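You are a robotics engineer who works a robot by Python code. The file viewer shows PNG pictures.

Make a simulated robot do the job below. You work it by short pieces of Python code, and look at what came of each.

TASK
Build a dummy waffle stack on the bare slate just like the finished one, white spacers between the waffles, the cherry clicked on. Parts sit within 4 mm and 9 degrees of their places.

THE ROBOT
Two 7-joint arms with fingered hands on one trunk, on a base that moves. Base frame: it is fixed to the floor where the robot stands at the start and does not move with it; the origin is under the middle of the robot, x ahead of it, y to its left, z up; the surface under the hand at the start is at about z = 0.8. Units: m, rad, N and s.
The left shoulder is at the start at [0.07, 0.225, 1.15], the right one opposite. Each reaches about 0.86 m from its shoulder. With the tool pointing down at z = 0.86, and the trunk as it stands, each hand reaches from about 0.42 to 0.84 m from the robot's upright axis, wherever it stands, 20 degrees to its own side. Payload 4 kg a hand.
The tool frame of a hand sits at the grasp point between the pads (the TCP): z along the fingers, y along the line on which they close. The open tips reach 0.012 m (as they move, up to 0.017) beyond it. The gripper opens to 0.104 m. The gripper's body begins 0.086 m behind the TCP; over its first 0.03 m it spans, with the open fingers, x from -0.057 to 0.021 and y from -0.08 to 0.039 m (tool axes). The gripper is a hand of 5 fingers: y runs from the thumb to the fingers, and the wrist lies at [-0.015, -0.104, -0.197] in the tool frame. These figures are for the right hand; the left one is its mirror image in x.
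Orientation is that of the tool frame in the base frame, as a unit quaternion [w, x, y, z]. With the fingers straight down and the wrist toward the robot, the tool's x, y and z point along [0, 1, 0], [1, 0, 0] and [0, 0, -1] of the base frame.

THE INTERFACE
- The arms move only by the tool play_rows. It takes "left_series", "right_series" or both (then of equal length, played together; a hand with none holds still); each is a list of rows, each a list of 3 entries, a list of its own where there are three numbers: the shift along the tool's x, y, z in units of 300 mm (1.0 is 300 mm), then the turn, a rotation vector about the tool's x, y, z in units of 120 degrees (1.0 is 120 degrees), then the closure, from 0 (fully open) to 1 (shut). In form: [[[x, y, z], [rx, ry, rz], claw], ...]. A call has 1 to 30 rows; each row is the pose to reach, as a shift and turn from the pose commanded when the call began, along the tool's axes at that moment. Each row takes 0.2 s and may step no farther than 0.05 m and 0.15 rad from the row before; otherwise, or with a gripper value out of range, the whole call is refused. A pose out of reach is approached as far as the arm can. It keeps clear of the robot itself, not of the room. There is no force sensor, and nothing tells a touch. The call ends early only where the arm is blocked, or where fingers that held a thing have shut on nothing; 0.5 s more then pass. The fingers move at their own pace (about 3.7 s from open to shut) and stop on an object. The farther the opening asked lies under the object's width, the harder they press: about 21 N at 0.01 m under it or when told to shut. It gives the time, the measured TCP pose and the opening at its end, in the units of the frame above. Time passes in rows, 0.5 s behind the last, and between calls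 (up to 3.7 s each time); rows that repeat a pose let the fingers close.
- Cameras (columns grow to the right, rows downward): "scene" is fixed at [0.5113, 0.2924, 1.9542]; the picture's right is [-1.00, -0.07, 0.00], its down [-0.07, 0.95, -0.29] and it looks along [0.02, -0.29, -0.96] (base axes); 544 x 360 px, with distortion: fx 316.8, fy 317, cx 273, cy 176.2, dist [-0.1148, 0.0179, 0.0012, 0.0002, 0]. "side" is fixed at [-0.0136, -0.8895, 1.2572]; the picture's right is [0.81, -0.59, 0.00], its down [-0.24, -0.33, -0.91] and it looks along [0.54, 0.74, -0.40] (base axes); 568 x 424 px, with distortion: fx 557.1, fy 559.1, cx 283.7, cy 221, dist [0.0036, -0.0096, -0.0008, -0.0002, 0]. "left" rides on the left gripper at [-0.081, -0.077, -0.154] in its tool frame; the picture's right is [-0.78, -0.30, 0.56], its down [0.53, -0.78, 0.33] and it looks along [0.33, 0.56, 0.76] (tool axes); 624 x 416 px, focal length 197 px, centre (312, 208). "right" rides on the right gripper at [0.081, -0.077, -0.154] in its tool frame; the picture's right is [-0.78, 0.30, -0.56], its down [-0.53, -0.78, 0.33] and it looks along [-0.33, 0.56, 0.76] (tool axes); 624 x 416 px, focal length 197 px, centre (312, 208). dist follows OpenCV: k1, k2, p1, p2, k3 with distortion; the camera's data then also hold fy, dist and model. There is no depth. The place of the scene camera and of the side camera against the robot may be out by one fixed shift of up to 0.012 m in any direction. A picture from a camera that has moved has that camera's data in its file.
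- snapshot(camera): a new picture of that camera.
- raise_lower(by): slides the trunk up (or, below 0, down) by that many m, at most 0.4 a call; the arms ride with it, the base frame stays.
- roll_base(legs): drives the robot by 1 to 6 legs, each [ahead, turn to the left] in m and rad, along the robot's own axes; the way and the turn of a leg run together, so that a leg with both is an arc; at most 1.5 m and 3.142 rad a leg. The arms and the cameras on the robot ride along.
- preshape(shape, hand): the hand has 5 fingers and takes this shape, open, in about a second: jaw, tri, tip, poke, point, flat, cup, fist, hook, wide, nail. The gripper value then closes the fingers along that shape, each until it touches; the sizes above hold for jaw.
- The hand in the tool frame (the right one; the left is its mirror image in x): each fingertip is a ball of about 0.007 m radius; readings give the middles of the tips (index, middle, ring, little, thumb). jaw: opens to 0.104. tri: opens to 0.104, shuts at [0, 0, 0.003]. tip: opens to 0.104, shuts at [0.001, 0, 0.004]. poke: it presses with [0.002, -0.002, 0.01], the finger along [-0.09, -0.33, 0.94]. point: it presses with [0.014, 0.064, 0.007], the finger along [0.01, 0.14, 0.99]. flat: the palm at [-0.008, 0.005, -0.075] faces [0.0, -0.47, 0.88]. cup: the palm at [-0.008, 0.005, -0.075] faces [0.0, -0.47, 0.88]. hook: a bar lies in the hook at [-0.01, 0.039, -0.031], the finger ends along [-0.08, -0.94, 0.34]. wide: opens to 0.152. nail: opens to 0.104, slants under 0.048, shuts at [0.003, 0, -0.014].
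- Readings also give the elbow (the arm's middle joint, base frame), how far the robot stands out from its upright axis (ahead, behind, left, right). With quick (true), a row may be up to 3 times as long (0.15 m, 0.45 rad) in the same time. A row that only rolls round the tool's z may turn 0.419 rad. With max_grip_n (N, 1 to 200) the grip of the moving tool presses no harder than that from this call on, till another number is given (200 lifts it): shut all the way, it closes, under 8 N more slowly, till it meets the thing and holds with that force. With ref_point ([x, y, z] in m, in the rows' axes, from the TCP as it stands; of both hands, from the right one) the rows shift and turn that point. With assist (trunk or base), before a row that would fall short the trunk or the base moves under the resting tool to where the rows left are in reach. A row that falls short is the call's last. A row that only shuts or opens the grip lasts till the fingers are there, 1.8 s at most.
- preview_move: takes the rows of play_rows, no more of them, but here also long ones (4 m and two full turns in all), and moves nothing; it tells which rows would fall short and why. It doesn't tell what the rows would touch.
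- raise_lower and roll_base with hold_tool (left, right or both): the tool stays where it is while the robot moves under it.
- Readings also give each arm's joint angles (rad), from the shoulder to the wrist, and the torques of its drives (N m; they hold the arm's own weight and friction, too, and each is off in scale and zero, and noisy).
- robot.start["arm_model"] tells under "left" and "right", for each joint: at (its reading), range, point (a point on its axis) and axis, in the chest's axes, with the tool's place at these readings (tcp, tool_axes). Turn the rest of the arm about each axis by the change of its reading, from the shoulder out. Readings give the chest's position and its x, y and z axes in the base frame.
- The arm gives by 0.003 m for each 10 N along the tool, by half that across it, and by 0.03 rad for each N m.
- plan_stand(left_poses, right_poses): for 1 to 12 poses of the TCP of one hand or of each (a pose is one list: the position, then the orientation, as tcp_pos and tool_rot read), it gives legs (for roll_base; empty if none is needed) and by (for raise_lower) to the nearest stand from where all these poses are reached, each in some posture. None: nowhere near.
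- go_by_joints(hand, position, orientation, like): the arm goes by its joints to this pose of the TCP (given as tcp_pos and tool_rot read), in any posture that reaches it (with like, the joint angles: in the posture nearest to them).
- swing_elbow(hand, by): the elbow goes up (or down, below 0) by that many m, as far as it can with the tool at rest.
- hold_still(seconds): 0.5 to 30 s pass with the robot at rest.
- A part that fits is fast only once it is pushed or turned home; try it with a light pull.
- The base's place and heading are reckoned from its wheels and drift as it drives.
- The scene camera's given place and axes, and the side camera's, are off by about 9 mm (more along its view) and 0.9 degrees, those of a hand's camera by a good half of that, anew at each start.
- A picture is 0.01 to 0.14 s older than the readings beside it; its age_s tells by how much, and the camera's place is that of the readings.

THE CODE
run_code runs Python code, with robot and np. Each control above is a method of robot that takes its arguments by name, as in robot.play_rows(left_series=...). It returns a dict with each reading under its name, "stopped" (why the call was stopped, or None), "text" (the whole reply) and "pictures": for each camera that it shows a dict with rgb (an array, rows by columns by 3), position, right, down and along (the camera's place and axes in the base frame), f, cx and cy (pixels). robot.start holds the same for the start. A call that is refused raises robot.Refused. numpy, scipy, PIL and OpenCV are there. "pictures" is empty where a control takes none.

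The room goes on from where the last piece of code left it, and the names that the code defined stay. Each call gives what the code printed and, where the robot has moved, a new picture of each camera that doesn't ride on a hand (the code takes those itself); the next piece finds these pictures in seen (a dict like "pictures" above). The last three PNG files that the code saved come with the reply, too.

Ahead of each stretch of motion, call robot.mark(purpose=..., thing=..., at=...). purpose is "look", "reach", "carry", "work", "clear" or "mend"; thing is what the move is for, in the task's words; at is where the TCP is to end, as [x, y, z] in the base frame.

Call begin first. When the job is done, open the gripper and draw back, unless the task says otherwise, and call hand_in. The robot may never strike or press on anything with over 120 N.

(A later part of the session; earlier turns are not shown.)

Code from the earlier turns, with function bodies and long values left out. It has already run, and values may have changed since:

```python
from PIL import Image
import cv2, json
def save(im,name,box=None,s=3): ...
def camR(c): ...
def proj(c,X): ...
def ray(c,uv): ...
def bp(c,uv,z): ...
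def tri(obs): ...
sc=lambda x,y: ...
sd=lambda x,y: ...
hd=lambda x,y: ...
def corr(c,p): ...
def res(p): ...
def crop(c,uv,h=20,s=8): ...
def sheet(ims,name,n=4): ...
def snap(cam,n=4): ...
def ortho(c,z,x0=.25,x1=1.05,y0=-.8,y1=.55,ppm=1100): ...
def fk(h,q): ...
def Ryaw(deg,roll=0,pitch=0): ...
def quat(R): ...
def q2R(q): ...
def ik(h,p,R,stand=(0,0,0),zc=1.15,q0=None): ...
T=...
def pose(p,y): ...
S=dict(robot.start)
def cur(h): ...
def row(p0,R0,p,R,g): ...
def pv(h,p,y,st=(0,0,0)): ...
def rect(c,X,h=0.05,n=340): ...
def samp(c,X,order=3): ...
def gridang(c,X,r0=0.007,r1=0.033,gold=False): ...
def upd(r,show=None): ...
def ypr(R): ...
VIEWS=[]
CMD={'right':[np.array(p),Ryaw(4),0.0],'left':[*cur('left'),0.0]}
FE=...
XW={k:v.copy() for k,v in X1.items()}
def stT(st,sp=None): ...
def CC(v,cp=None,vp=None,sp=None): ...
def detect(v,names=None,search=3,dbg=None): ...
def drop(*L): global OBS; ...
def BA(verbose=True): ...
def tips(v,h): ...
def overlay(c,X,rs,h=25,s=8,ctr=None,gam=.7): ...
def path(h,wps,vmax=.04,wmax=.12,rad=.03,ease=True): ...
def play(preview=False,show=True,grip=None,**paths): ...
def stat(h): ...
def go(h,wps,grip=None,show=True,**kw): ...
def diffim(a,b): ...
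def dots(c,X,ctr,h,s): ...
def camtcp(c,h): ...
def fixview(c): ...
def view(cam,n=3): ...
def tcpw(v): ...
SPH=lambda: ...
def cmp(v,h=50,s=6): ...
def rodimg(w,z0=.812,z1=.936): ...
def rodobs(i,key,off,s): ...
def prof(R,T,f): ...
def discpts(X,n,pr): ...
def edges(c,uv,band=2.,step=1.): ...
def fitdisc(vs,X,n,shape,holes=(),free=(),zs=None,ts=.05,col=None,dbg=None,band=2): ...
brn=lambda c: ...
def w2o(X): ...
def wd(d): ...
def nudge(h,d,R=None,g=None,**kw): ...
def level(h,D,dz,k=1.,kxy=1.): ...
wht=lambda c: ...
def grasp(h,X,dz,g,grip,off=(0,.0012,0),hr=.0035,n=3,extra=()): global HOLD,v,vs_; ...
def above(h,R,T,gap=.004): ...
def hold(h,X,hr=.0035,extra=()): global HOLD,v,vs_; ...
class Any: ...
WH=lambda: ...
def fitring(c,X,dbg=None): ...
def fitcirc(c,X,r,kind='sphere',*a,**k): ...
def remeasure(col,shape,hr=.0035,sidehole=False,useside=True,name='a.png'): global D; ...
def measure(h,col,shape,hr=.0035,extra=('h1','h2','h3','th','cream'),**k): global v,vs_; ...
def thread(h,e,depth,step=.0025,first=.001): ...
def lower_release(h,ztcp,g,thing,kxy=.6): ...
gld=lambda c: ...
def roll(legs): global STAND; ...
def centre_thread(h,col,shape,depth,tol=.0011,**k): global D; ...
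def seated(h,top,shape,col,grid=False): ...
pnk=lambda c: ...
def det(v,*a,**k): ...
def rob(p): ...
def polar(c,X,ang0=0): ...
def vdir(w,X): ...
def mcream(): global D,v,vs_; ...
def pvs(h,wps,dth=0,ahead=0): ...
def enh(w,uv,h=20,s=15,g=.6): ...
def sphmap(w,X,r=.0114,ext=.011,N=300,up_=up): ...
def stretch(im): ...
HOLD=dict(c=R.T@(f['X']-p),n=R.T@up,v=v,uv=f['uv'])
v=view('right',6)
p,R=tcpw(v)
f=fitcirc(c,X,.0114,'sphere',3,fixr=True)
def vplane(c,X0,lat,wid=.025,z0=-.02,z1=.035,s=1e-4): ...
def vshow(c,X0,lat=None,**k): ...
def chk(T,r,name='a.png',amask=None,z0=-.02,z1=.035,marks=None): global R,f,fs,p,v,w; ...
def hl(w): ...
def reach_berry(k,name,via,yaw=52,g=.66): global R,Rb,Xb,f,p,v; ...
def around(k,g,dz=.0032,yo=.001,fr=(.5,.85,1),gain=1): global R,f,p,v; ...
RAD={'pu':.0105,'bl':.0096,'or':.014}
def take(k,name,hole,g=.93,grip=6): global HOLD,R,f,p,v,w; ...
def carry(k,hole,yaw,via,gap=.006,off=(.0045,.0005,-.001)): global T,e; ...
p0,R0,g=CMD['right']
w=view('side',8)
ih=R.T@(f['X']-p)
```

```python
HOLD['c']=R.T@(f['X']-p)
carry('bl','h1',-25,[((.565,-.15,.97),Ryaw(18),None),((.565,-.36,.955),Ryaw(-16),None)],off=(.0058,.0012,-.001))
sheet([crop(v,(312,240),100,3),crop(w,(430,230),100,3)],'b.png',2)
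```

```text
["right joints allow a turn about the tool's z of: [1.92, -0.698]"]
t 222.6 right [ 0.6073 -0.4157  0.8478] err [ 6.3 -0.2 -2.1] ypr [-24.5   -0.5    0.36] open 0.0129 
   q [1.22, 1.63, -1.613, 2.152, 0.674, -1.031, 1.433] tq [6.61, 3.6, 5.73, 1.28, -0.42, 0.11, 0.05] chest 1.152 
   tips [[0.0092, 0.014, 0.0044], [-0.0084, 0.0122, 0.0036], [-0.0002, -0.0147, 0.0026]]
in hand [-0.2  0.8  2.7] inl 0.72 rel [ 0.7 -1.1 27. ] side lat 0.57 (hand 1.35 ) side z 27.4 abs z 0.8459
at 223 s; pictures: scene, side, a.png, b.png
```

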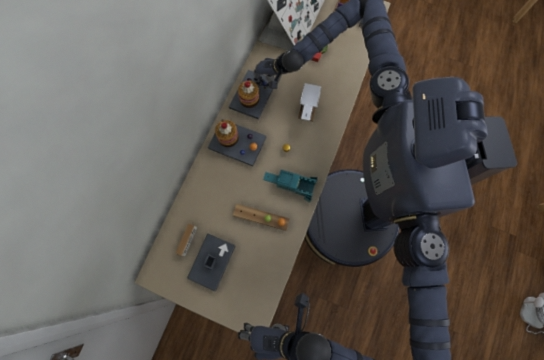

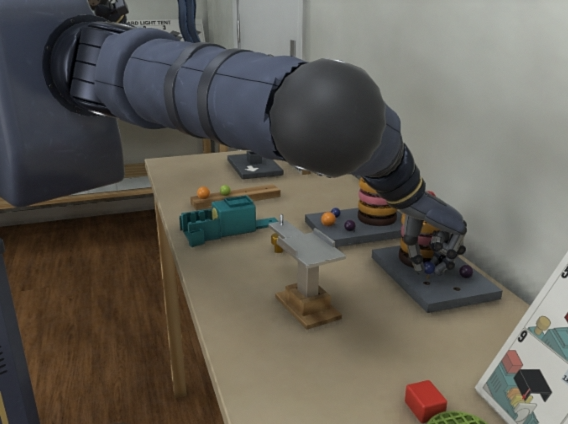

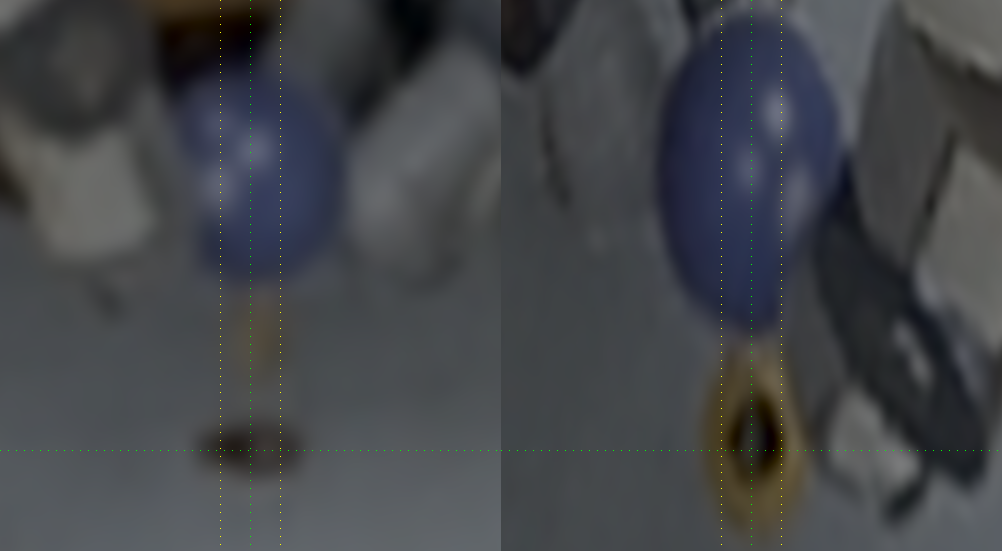

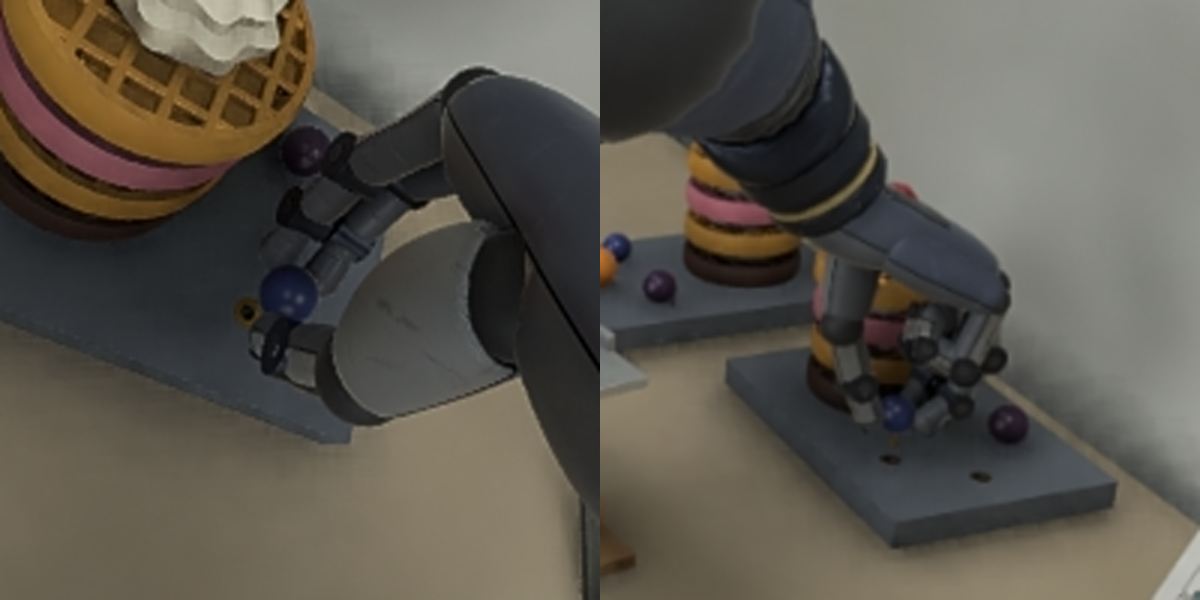

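```python
FE.pop('h1')
thread('right',np.array([.0005,-.0005]),.0105,step=.0025,first=.0015)
e=chk(T,RAD['bl'],z0=-.01,z1=.045)
```

```text
["right joints allow a turn about the tool's z of: [1.92, -0.698]"]
t 223.8 right [ 0.6058 -0.4157  0.8373] err [ 5.3 -0.7 -2.1] ypr [-24.5   -0.5    0.36] open 0.0129 
   q [1.201, 1.623, -1.628, 2.143, 0.641, -1.012, 1.461] tq [5.77, 3.01, 5.48, 1.0, -0.5, 0.17, 0.08] chest 1.152 
   tips [[0.0092, 0.014, 0.0044], [-0.0084, 0.0122, 0.0036], [-0.0002, -0.0147, 0.0026]]
in hand [-0.1  0.8  2.8] inl 0.67 rel [-0.8 -0.8 16.1] side lat 0.39 (hand 0.17 ) side z 17.8 abs z 0.835
at 224 s; pictures: scene, side, a.png
```

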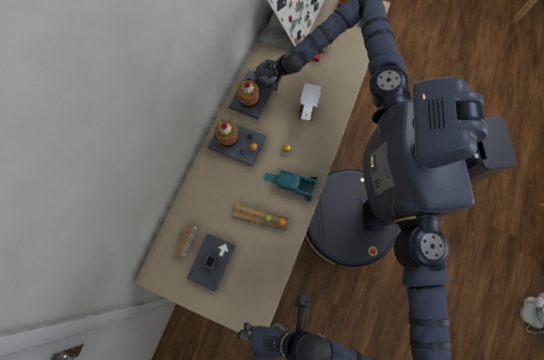

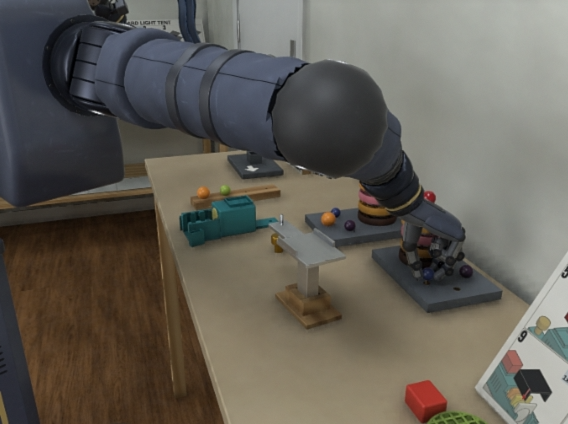

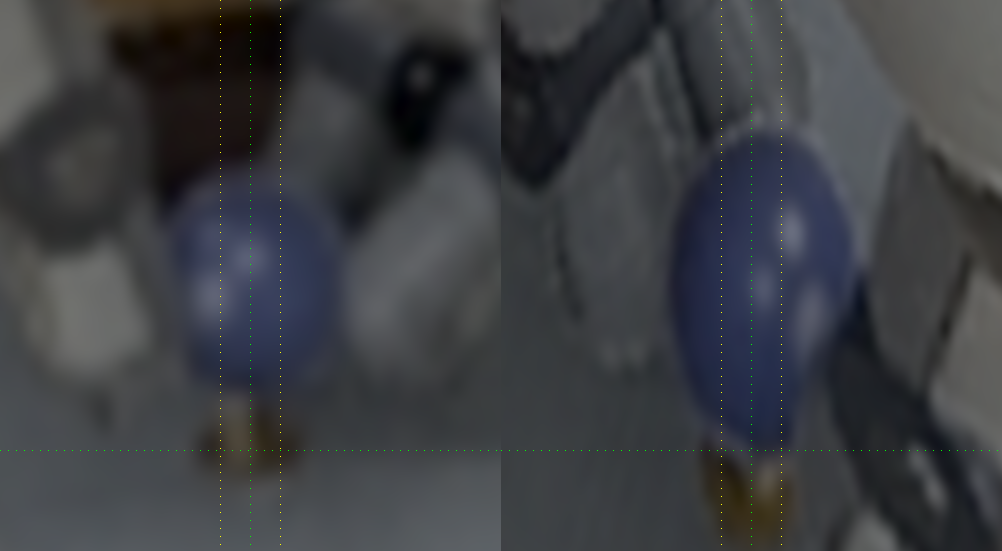

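```python
thread('right',np.array([-.0002,-.0001]),.009,step=.002,first=.0015)
e=chk(T,RAD['bl'],z0=-.01,z1=.045)
```

```text
["right joints allow a turn about the tool's z of: [1.92, -0.698]"]
t 225.0 right [ 0.6081 -0.4145  0.8308] err [7.4 0.4 0.4] ypr [-24.5   -0.5    0.36] open 0.0128 
   q [1.187, 1.609, -1.637, 2.129, 0.62, -0.997, 1.48] tq [4.76, 3.8, 4.42, 0.31, -0.45, 0.09, 0.02] chest 1.152 
   tips [[0.0087, 0.0116, 0.0035], [-0.0084, 0.0122, 0.0036], [-0.0002, -0.0147, 0.0026]]
in hand [-0.3  1.3  2.5] inl 0.58 rel [ 1.3 -0.9  9.4] side lat 0.06 (hand 1.53 ) side z 8.6 abs z 0.8283
at 225 s; pictures: scene, side, a.png
```

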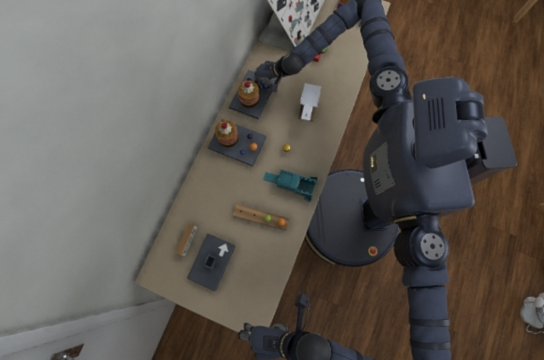

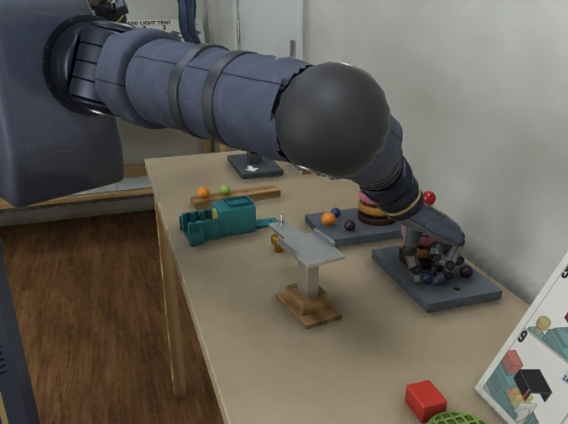

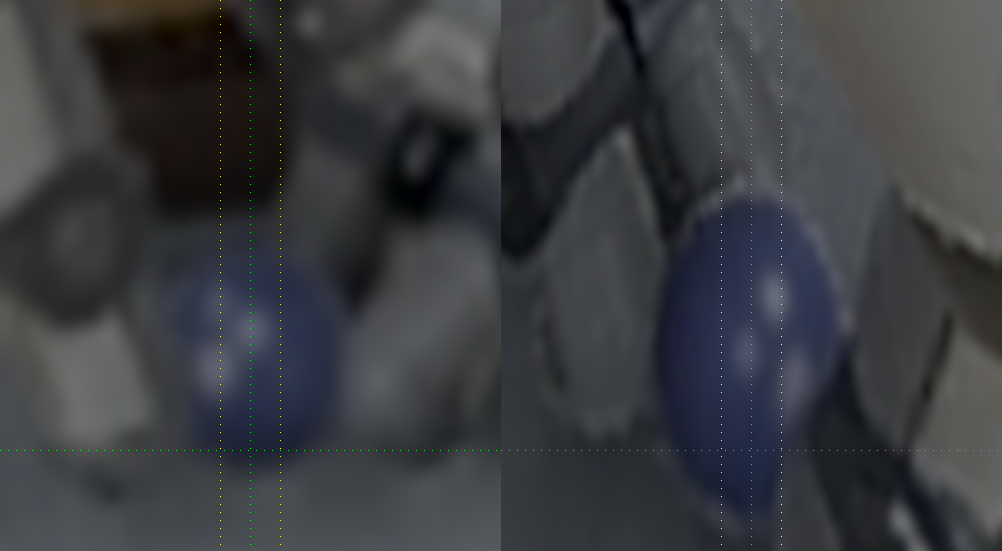

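```python
p0,R0,g=CMD['right']
robot.mark(purpose='clear',thing='blue berry',at=(p0+[0,0,.08]).tolist())
play(right=[(p0+[0,0,.001],R0,.96),(p0+[0,0,.001],R0,.74)]);print(S['right_opening']);assert S['right_opening']>.022
reach_berry('or','orange berry',[(p0+[0,0,.08],None,None),((.565,-.36,.955),Ryaw(-16),None),((.55,-.15,.96),Ryaw(18),.68)],g=.6)
w=view('side',8);CH=np.array([.667,-.3545,.9302]);sheet([overlay(CC(w),[XW['h3']+[0,0,.0096],XW['h1']+[0,0,.0085],CH],[.0105,.0096,.0114],70,6)],'c.png',1)
```

```text
["right joints allow a turn about the tool's z of: [1.92, -0.698]"]
t 226.7 right [ 0.6082 -0.4155  0.829 ] err [ 7.5 -0.6 -2.4] ypr [-24.5   -0.5    0.36] open 0.0288 
   q [1.185, 1.609, -1.635, 2.128, 0.621, -0.998, 1.478] tq [6.16, 3.52, 5.27, 1.46, -0.18, 0.06, 0.02] chest 1.152 
   tips [[0.0096, 0.0206, 0.0036], [-0.0087, 0.0201, 0.0037], [-0.0003, -0.0235, 0.003]]
0.0288
["right joints allow a turn about the tool's z of: [1.92, -3.84]"]
t 231.1 right [0.503  0.1249 0.8582] err [ 1.6  1.9 -1.9] ypr [51.93 -0.37 -0.36] open 0.0404 
   q [1.281, 0.302, -1.625, 2.072, 0.686, -1.258, 1.1] tq [14.22, -2.09, 6.06, 2.62, -0.53, 0.28, 0.1] chest 1.1512 
   tips [[0.0092, 0.0285, 0.0038], [-0.0094, 0.0286, 0.0039], [0.0007, -0.0282, 0.0031]]
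['or']
[0.5053 0.1248 0.8584] [52.16 -0.37 -0.38] [-0.0012  0.0008  0.0284] [-0.0011  0.0008  0.0285]
at 231 s; pictures: scene, side, a.png, b.png, c.png
```

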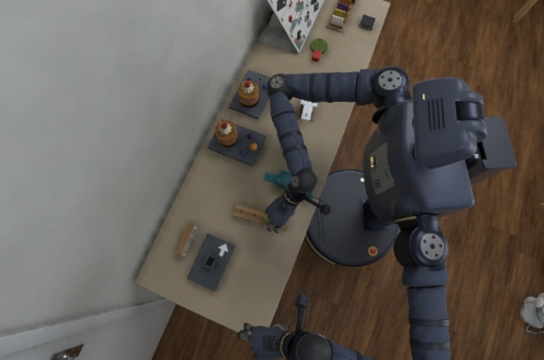

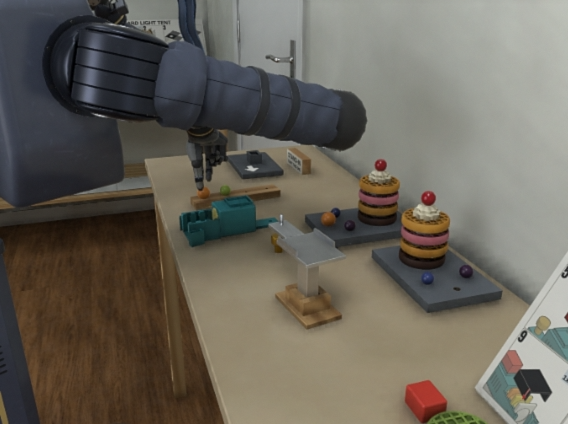

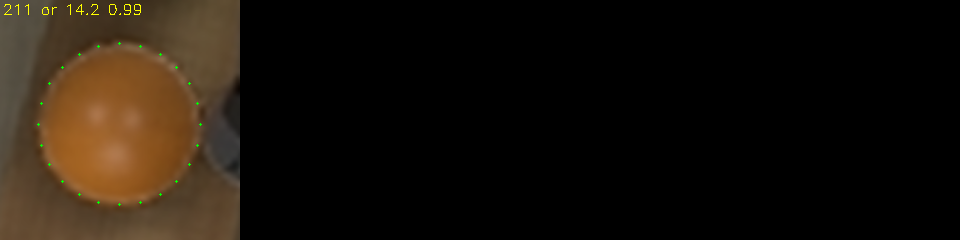

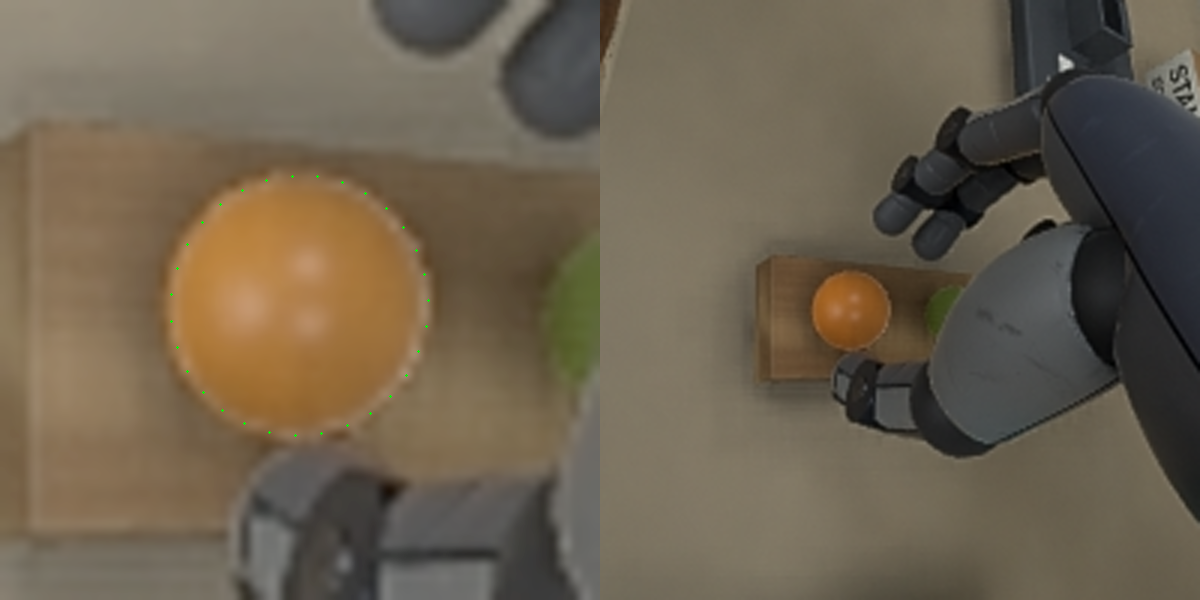

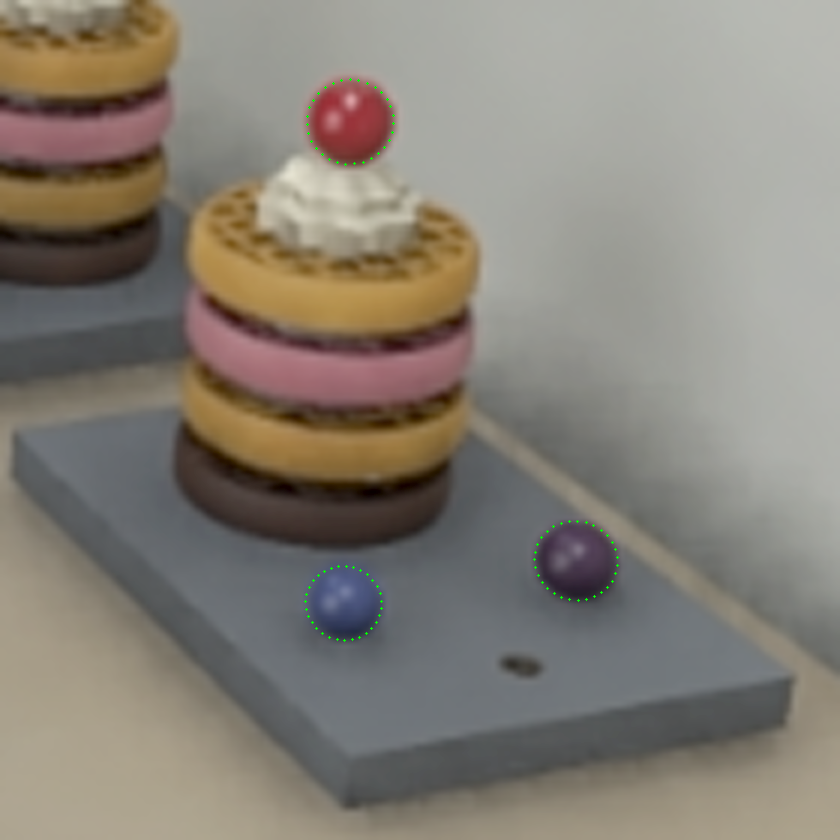

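```python
f['X']=f['X']+R@np.array([.0009,0,0])
around('or',.73,yo=.0007,gain=1)
ih=R.T@(f['X']-p)
if abs(ih[0])<.0009 and abs(ih[1]-.0006)<.001:
    take('or','orange berry','h2',g=.88);X=f['X']
    sheet([vshow(CC(w),X,z0=-.035,z1=.02),vshow(CC(v),X,z0=-.035,z1=.02)],'a.png',2)
```

```text
move [  0.4  -0.  -25.2]
["right joints allow a turn about the tool's z of: [2.094, -3.665]"]
t 232.2 right [0.5041 0.1251 0.8328] err [ 2.3  2.2 -2.1] ypr [51.93 -0.37 -0.36] open 0.029 
   q [1.23, 0.304, -1.658, 2.04, 0.621, -1.222, 1.096] tq [14.39, -2.65, 6.0, 2.84, -0.44, 0.31, 0.09] chest 1.1512 
   tips [[0.0089, 0.0201, 0.0041], [-0.0087, 0.0221, 0.0044], [-0.0002, -0.0221, 0.0028]]
[0.506  0.1255 0.8327] [52.18 -0.39 -0.37] [-0.0012 -0.      0.0027] [-0.0007  0.0001  0.0029] 0.8611111111111112
["right joints allow a turn about the tool's z of: [2.094, -3.665]"]
t 233.3 right [0.5039 0.1251 0.8332] err [ 2.1  2.2 -1.7] ypr [51.93 -0.37 -0.36] open 0.0212 
   q [1.23, 0.304, -1.656, 2.04, 0.621, -1.222, 1.096] tq [14.38, -2.07, 5.77, 2.62, -0.39, 0.35, 0.05] chest 1.1512 
   tips [[0.0085, 0.0164, 0.0041], [-0.0091, 0.0182, 0.0036], [-0.0003, -0.0189, 0.0026]]
closed: moved [-0.   0.8  0.1] in hand [-0.0009  0.0008  0.003 ]
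["right joints allow a turn about the tool's z of: [1.92, -3.84]"]
t 235.0 right [0.5055 0.1226 0.8722] err [ 3.7 -0.3 -2.7] ypr [51.93 -0.37 -0.36] open 0.0208 
   q [1.306, 0.307, -1.604, 2.086, 0.719, -1.271, 1.094] tq [14.87, -1.74, 6.07, 1.85, -0.39, 0.38, 0.02] chest 1.1514 
   tips [[0.0085, 0.0164, 0.0041], [-0.0091, 0.0182, 0.0036], [-0.0003, -0.0189, 0.0026]]
lifted: in hand [-0.0008  0.0008  0.003 ] 0.6666666666666666
at 235 s; pictures: scene, side, b.png, a.png
```

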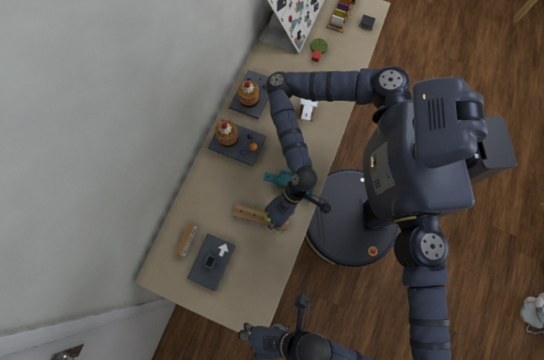

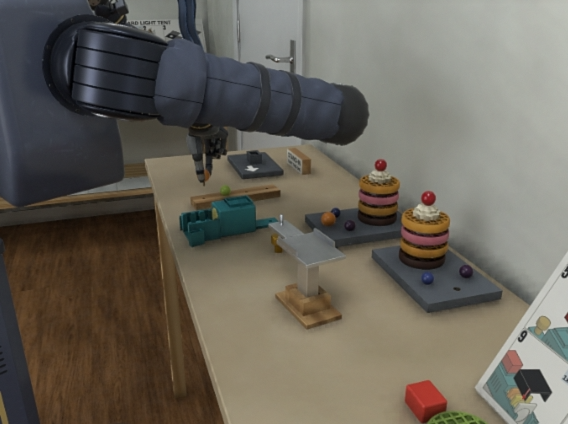

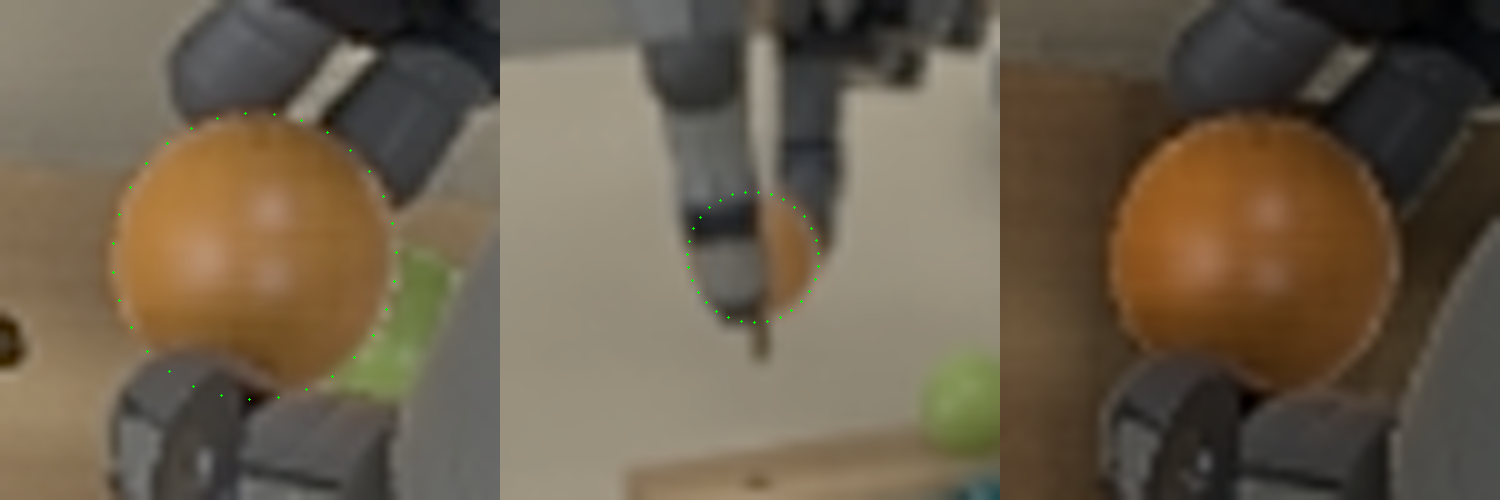

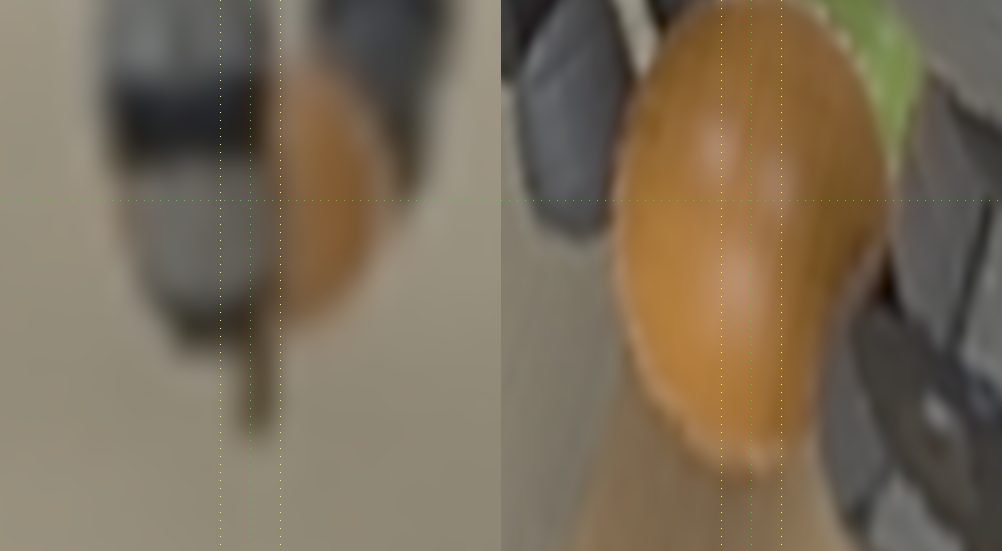

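```python
HOLD['c']=R.T@(f['X']-p)
carry('or','h2',-25,[((.55,-.15,.965),Ryaw(18),None),((.57,-.38,.955),Ryaw(-16),None)],gap=.005,off=(.0063,.0004,-.0012))
sheet([crop(v,(312,240),100,3),crop(w,(430,230),100,3)],'b.png',2)
```

```text
["right joints allow a turn about the tool's z of: [2.094, -0.524]"]
t 239.5 right [ 0.6321 -0.4546  0.8512] err [ 7.8 -0.8 -2.3] ypr [-24.65  -0.51  -0.05] open 0.0212 
   q [1.187, 1.63, -1.543, 2.011, 0.768, -0.953, 1.292] tq [6.17, 4.15, 5.87, 1.05, -0.48, 0.32, 0.09] chest 1.1511 
   tips [[0.0085, 0.0164, 0.0041], [-0.0088, 0.0184, 0.0027], [-0.0003, -0.0189, 0.0026]]
in hand [-0.8  0.7  3. ] inl 0.68 rel [ 1.7 -0.8 29.7] side lat 1.16 (hand 1.63 ) side z 30.5 abs z 0.8486
at 239 s; pictures: scene, side, a.png, b.png
```

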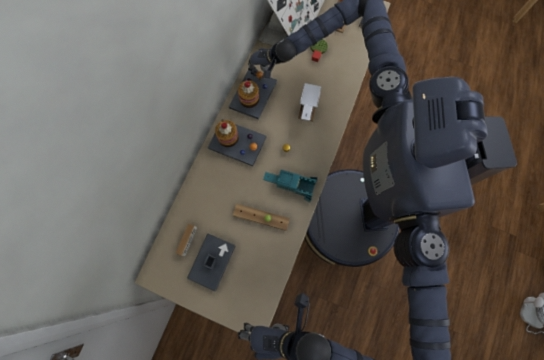

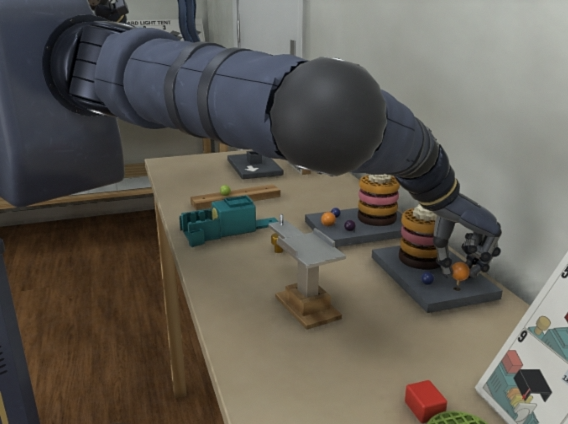

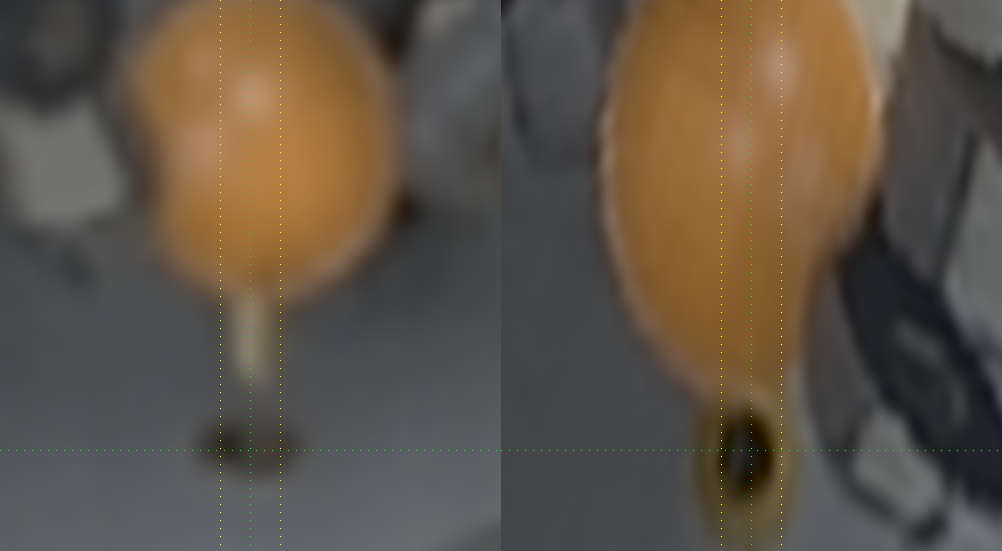

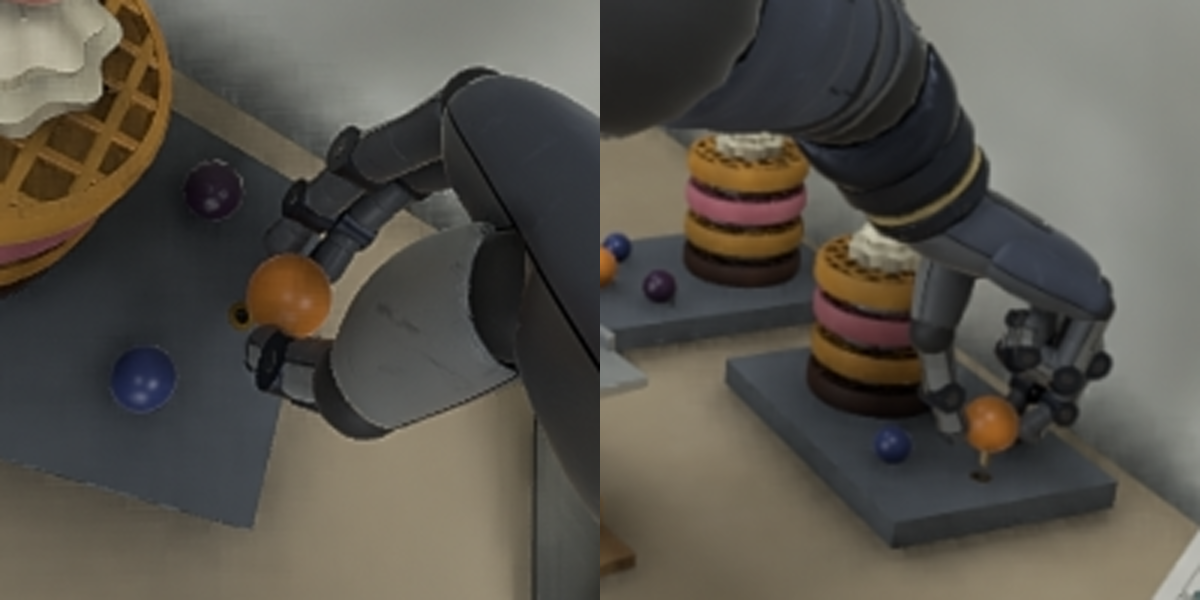

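```python
FE.pop('h2')
thread('right',np.array([.0003,-.0004]),.0105,step=.0025,first=.0015)
e=chk(T,RAD['or'],z0=-.01,z1=.045)
```

```text
["right joints allow a turn about the tool's z of: [2.094, -0.524]"]
t 240.9 right [ 0.6306 -0.4536  0.8419] err [ 6.6 -0.3 -1.1] ypr [-24.59  -0.28   0.23] open 0.0212 
   q [1.168, 1.625, -1.559, 2.002, 0.745, -0.925, 1.318] tq [5.76, 3.88, 5.71, 0.66, -0.28, 0.18, 0.04] chest 1.1511 
   tips [[0.0085, 0.0164, 0.0041], [-0.0088, 0.0184, 0.0027], [-0.0003, -0.0189, 0.0026]]
in hand [-0.8  0.8  3. ] inl 0.62 rel [-0.5 -0.1 19.8] side lat -0.19 (hand -0.21 ) side z 20.2 abs z 0.8386
at 241 s; pictures: scene, side, a.png
```

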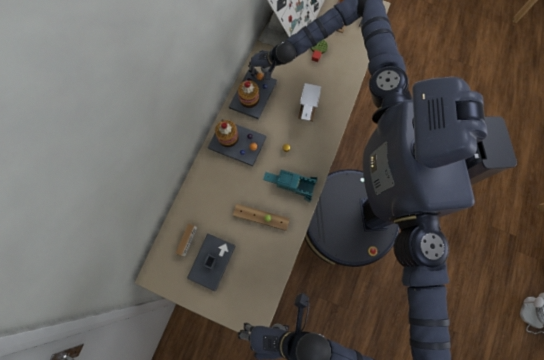

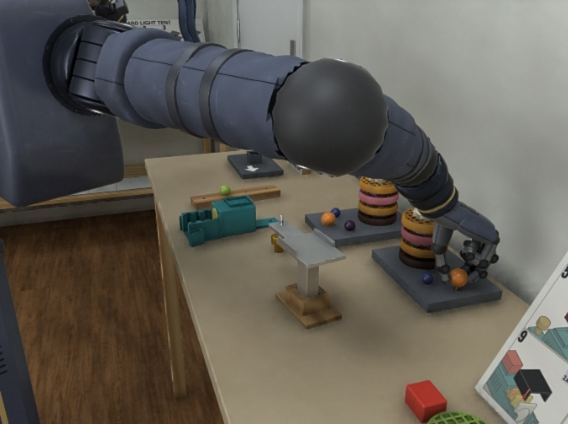

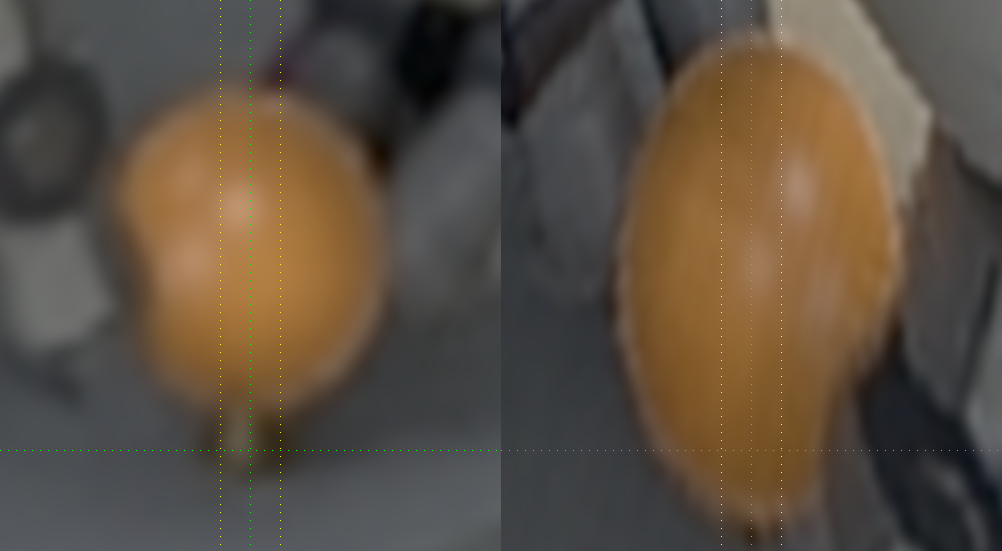

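```python
thread('right',np.array([-.0001,0]),.009,step=.002,first=.0015)
e=chk(T,RAD['or'],z0=-.01,z1=.045)
```

```text
["right joints allow a turn about the tool's z of: [2.094, -0.524]"]
t 242.3 right [ 0.6303 -0.4534  0.8327] err [ 6.2 -0.  -1.3] ypr [-24.59  -0.28   0.23] open 0.0216 
   q [1.154, 1.613, -1.569, 1.991, 0.723, -0.911, 1.34] tq [5.35, 3.88, 5.12, 1.32, -0.24, 0.22, 0.08] chest 1.1512 
   tips [[0.0085, 0.0164, 0.0041], [-0.0088, 0.0184, 0.0027], [-0.0003, -0.0189, 0.0026]]
in hand [-1.3  0.8  2.8] inl 0.71 rel [-0.5 -0.7 11.7] side lat -0.28 (hand 0.33 ) side z 12.8 abs z 0.8305
at 242 s; pictures: scene, side, a.png
```

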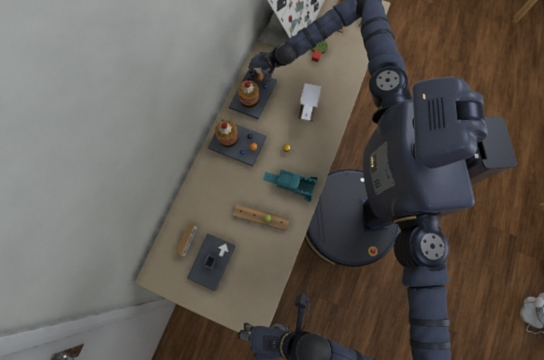

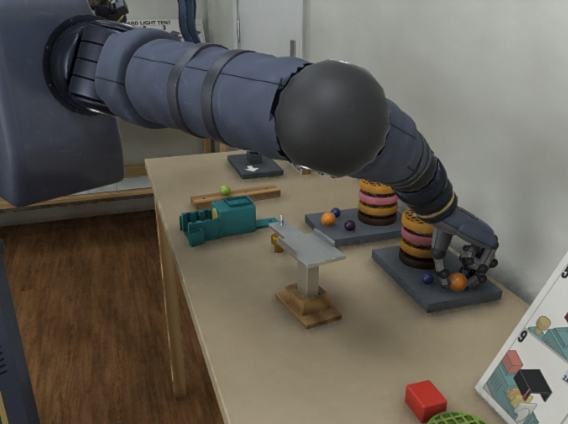

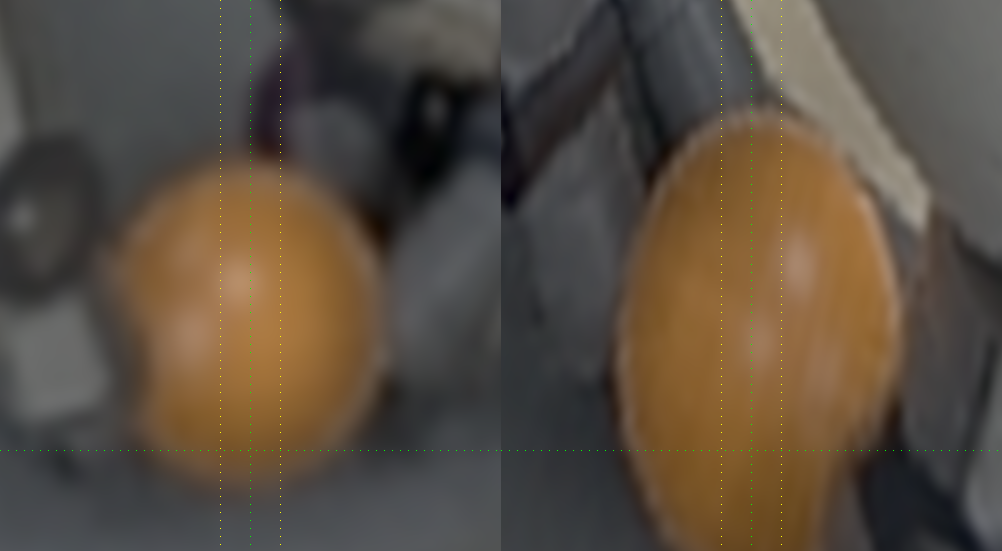

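```python
p0,R0,g=CMD['right'];fin=np.array([.55,-.40,1.05])
robot.mark(purpose='clear',thing='orange berry',at=fin.tolist())
play(right=[(p0,R0,.68)]);print(S['right_opening']);assert S['right_opening']>.03
go('right',[(p0+[0,0,.09],None,None),(fin,Ryaw(-10),0.0)],rad=.04)
v=view('right',8);w=view('side',12);a=view('scene',12)
Image.fromarray(cv2.resize(v['rgb'],None,fx=2.4,fy=2.4,interpolation=cv2.INTER_CUBIC)).save('a.png')
Image.fromarray(enh(w,(405,235),105,6,.7)).save('b.png')
tgt={'cherry':(CH,.0114),'pu':(XW['h3']*[1,1,0]+[0,0,XW['pu0'][2]],.0105),'bl':(XW['h1']*[1,1,0]+[0,0,XW['bl0'][2]],.0096),'or':(XW['h2']*[1,1,0]+[0,0,XW['or0'][2]],.014)}
dbg=[]
for k,(X,r) in tgt.items():
    for q in (v,w):
        ff=fitcirc(CC(q),X,r,'sphere',3,dbg=dbg);f0=fitcirc(CC(q),XW[k+'0'],r,'sphere',3)
        print(k,q['cam'],None if ff is None else (((ff['X']-X)*1e3).round(1),round(ff['inl'],2)),'model',None if f0 is None else ((f0['X']-XW[k+'0'])*1e3).round(1))
sheet(dbg,'c.png',4)
```

```text
["right joints allow a turn about the tool's z of: [2.094, -0.524]"]
t 243.8 right [ 0.6305 -0.4531  0.8332] err [ 6.4  0.3 -0.8] ypr [-24.59  -0.19   0.29] open 0.0351 
   q [1.154, 1.613, -1.569, 1.991, 0.721, -0.911, 1.34] tq [6.89, 4.27, 5.96, 0.94, -0.37, 0.21, 0.06] chest 1.1511 
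   tips [[0.0101, 0.0241, 0.0029], [-0.0099, 0.0233, 0.0037], [-0.0012, -0.0239, 0.0034]]
0.0351
["right joints allow a turn about the tool's z of: [0.698, -2.443]"]
t 246.3 right [ 0.5556 -0.4004  1.0479] err [ 5.6 -0.4 -2.1] ypr [-9.66 -0.47  0.2 ] open 0.0978 
   q [1.504, 1.848, -1.155, 2.307, 1.36, -1.353, 0.801] tq [3.11, -0.11, 5.12, -1.34, -0.28, 0.54, 0.08] chest 1.1514 
   tips [[0.0097, 0.0544, 0.0036], [-0.0089, 0.0585, 0.0036], [0.0, -0.0604, 0.0008]]
cherry right (array([0.4, 0.1, 0.2]), np.float64(0.96)) model [ 0.4 -0.1  0.3]
cherry side (array([ 0.2, -0.2, -0. ]), np.float64(0.93)) model [-0.1 -0.  -0.2]
pu right (array([ 0.3, -0.1,  0.2]), np.float64(1.0)) model [0.5 0.  0.2]
pu side (array([ 0.2, -0.4, -0.1]), np.float64(0.79)) model [ 0. -0. -0.]
bl right (array([0.9, 0. , 0.3]), np.float64(0.88)) model [0.6 0.1 0.3]
bl side (array([ 0.2, -0.5, -0.3]), np.float64(0.79)) model [0.1 0.1 0.3]
or right (array([-0.1,  0.3, -0.2]), np.float64(1.0)) model [0.5 0.2 0.3]
or side (array([-0.3,  0.4, -0.1]), np.float64(0.97)) model [-0.1  0.1  0.1]
at 260 s; pictures: scene, side, a.png, b.png, c.png
```

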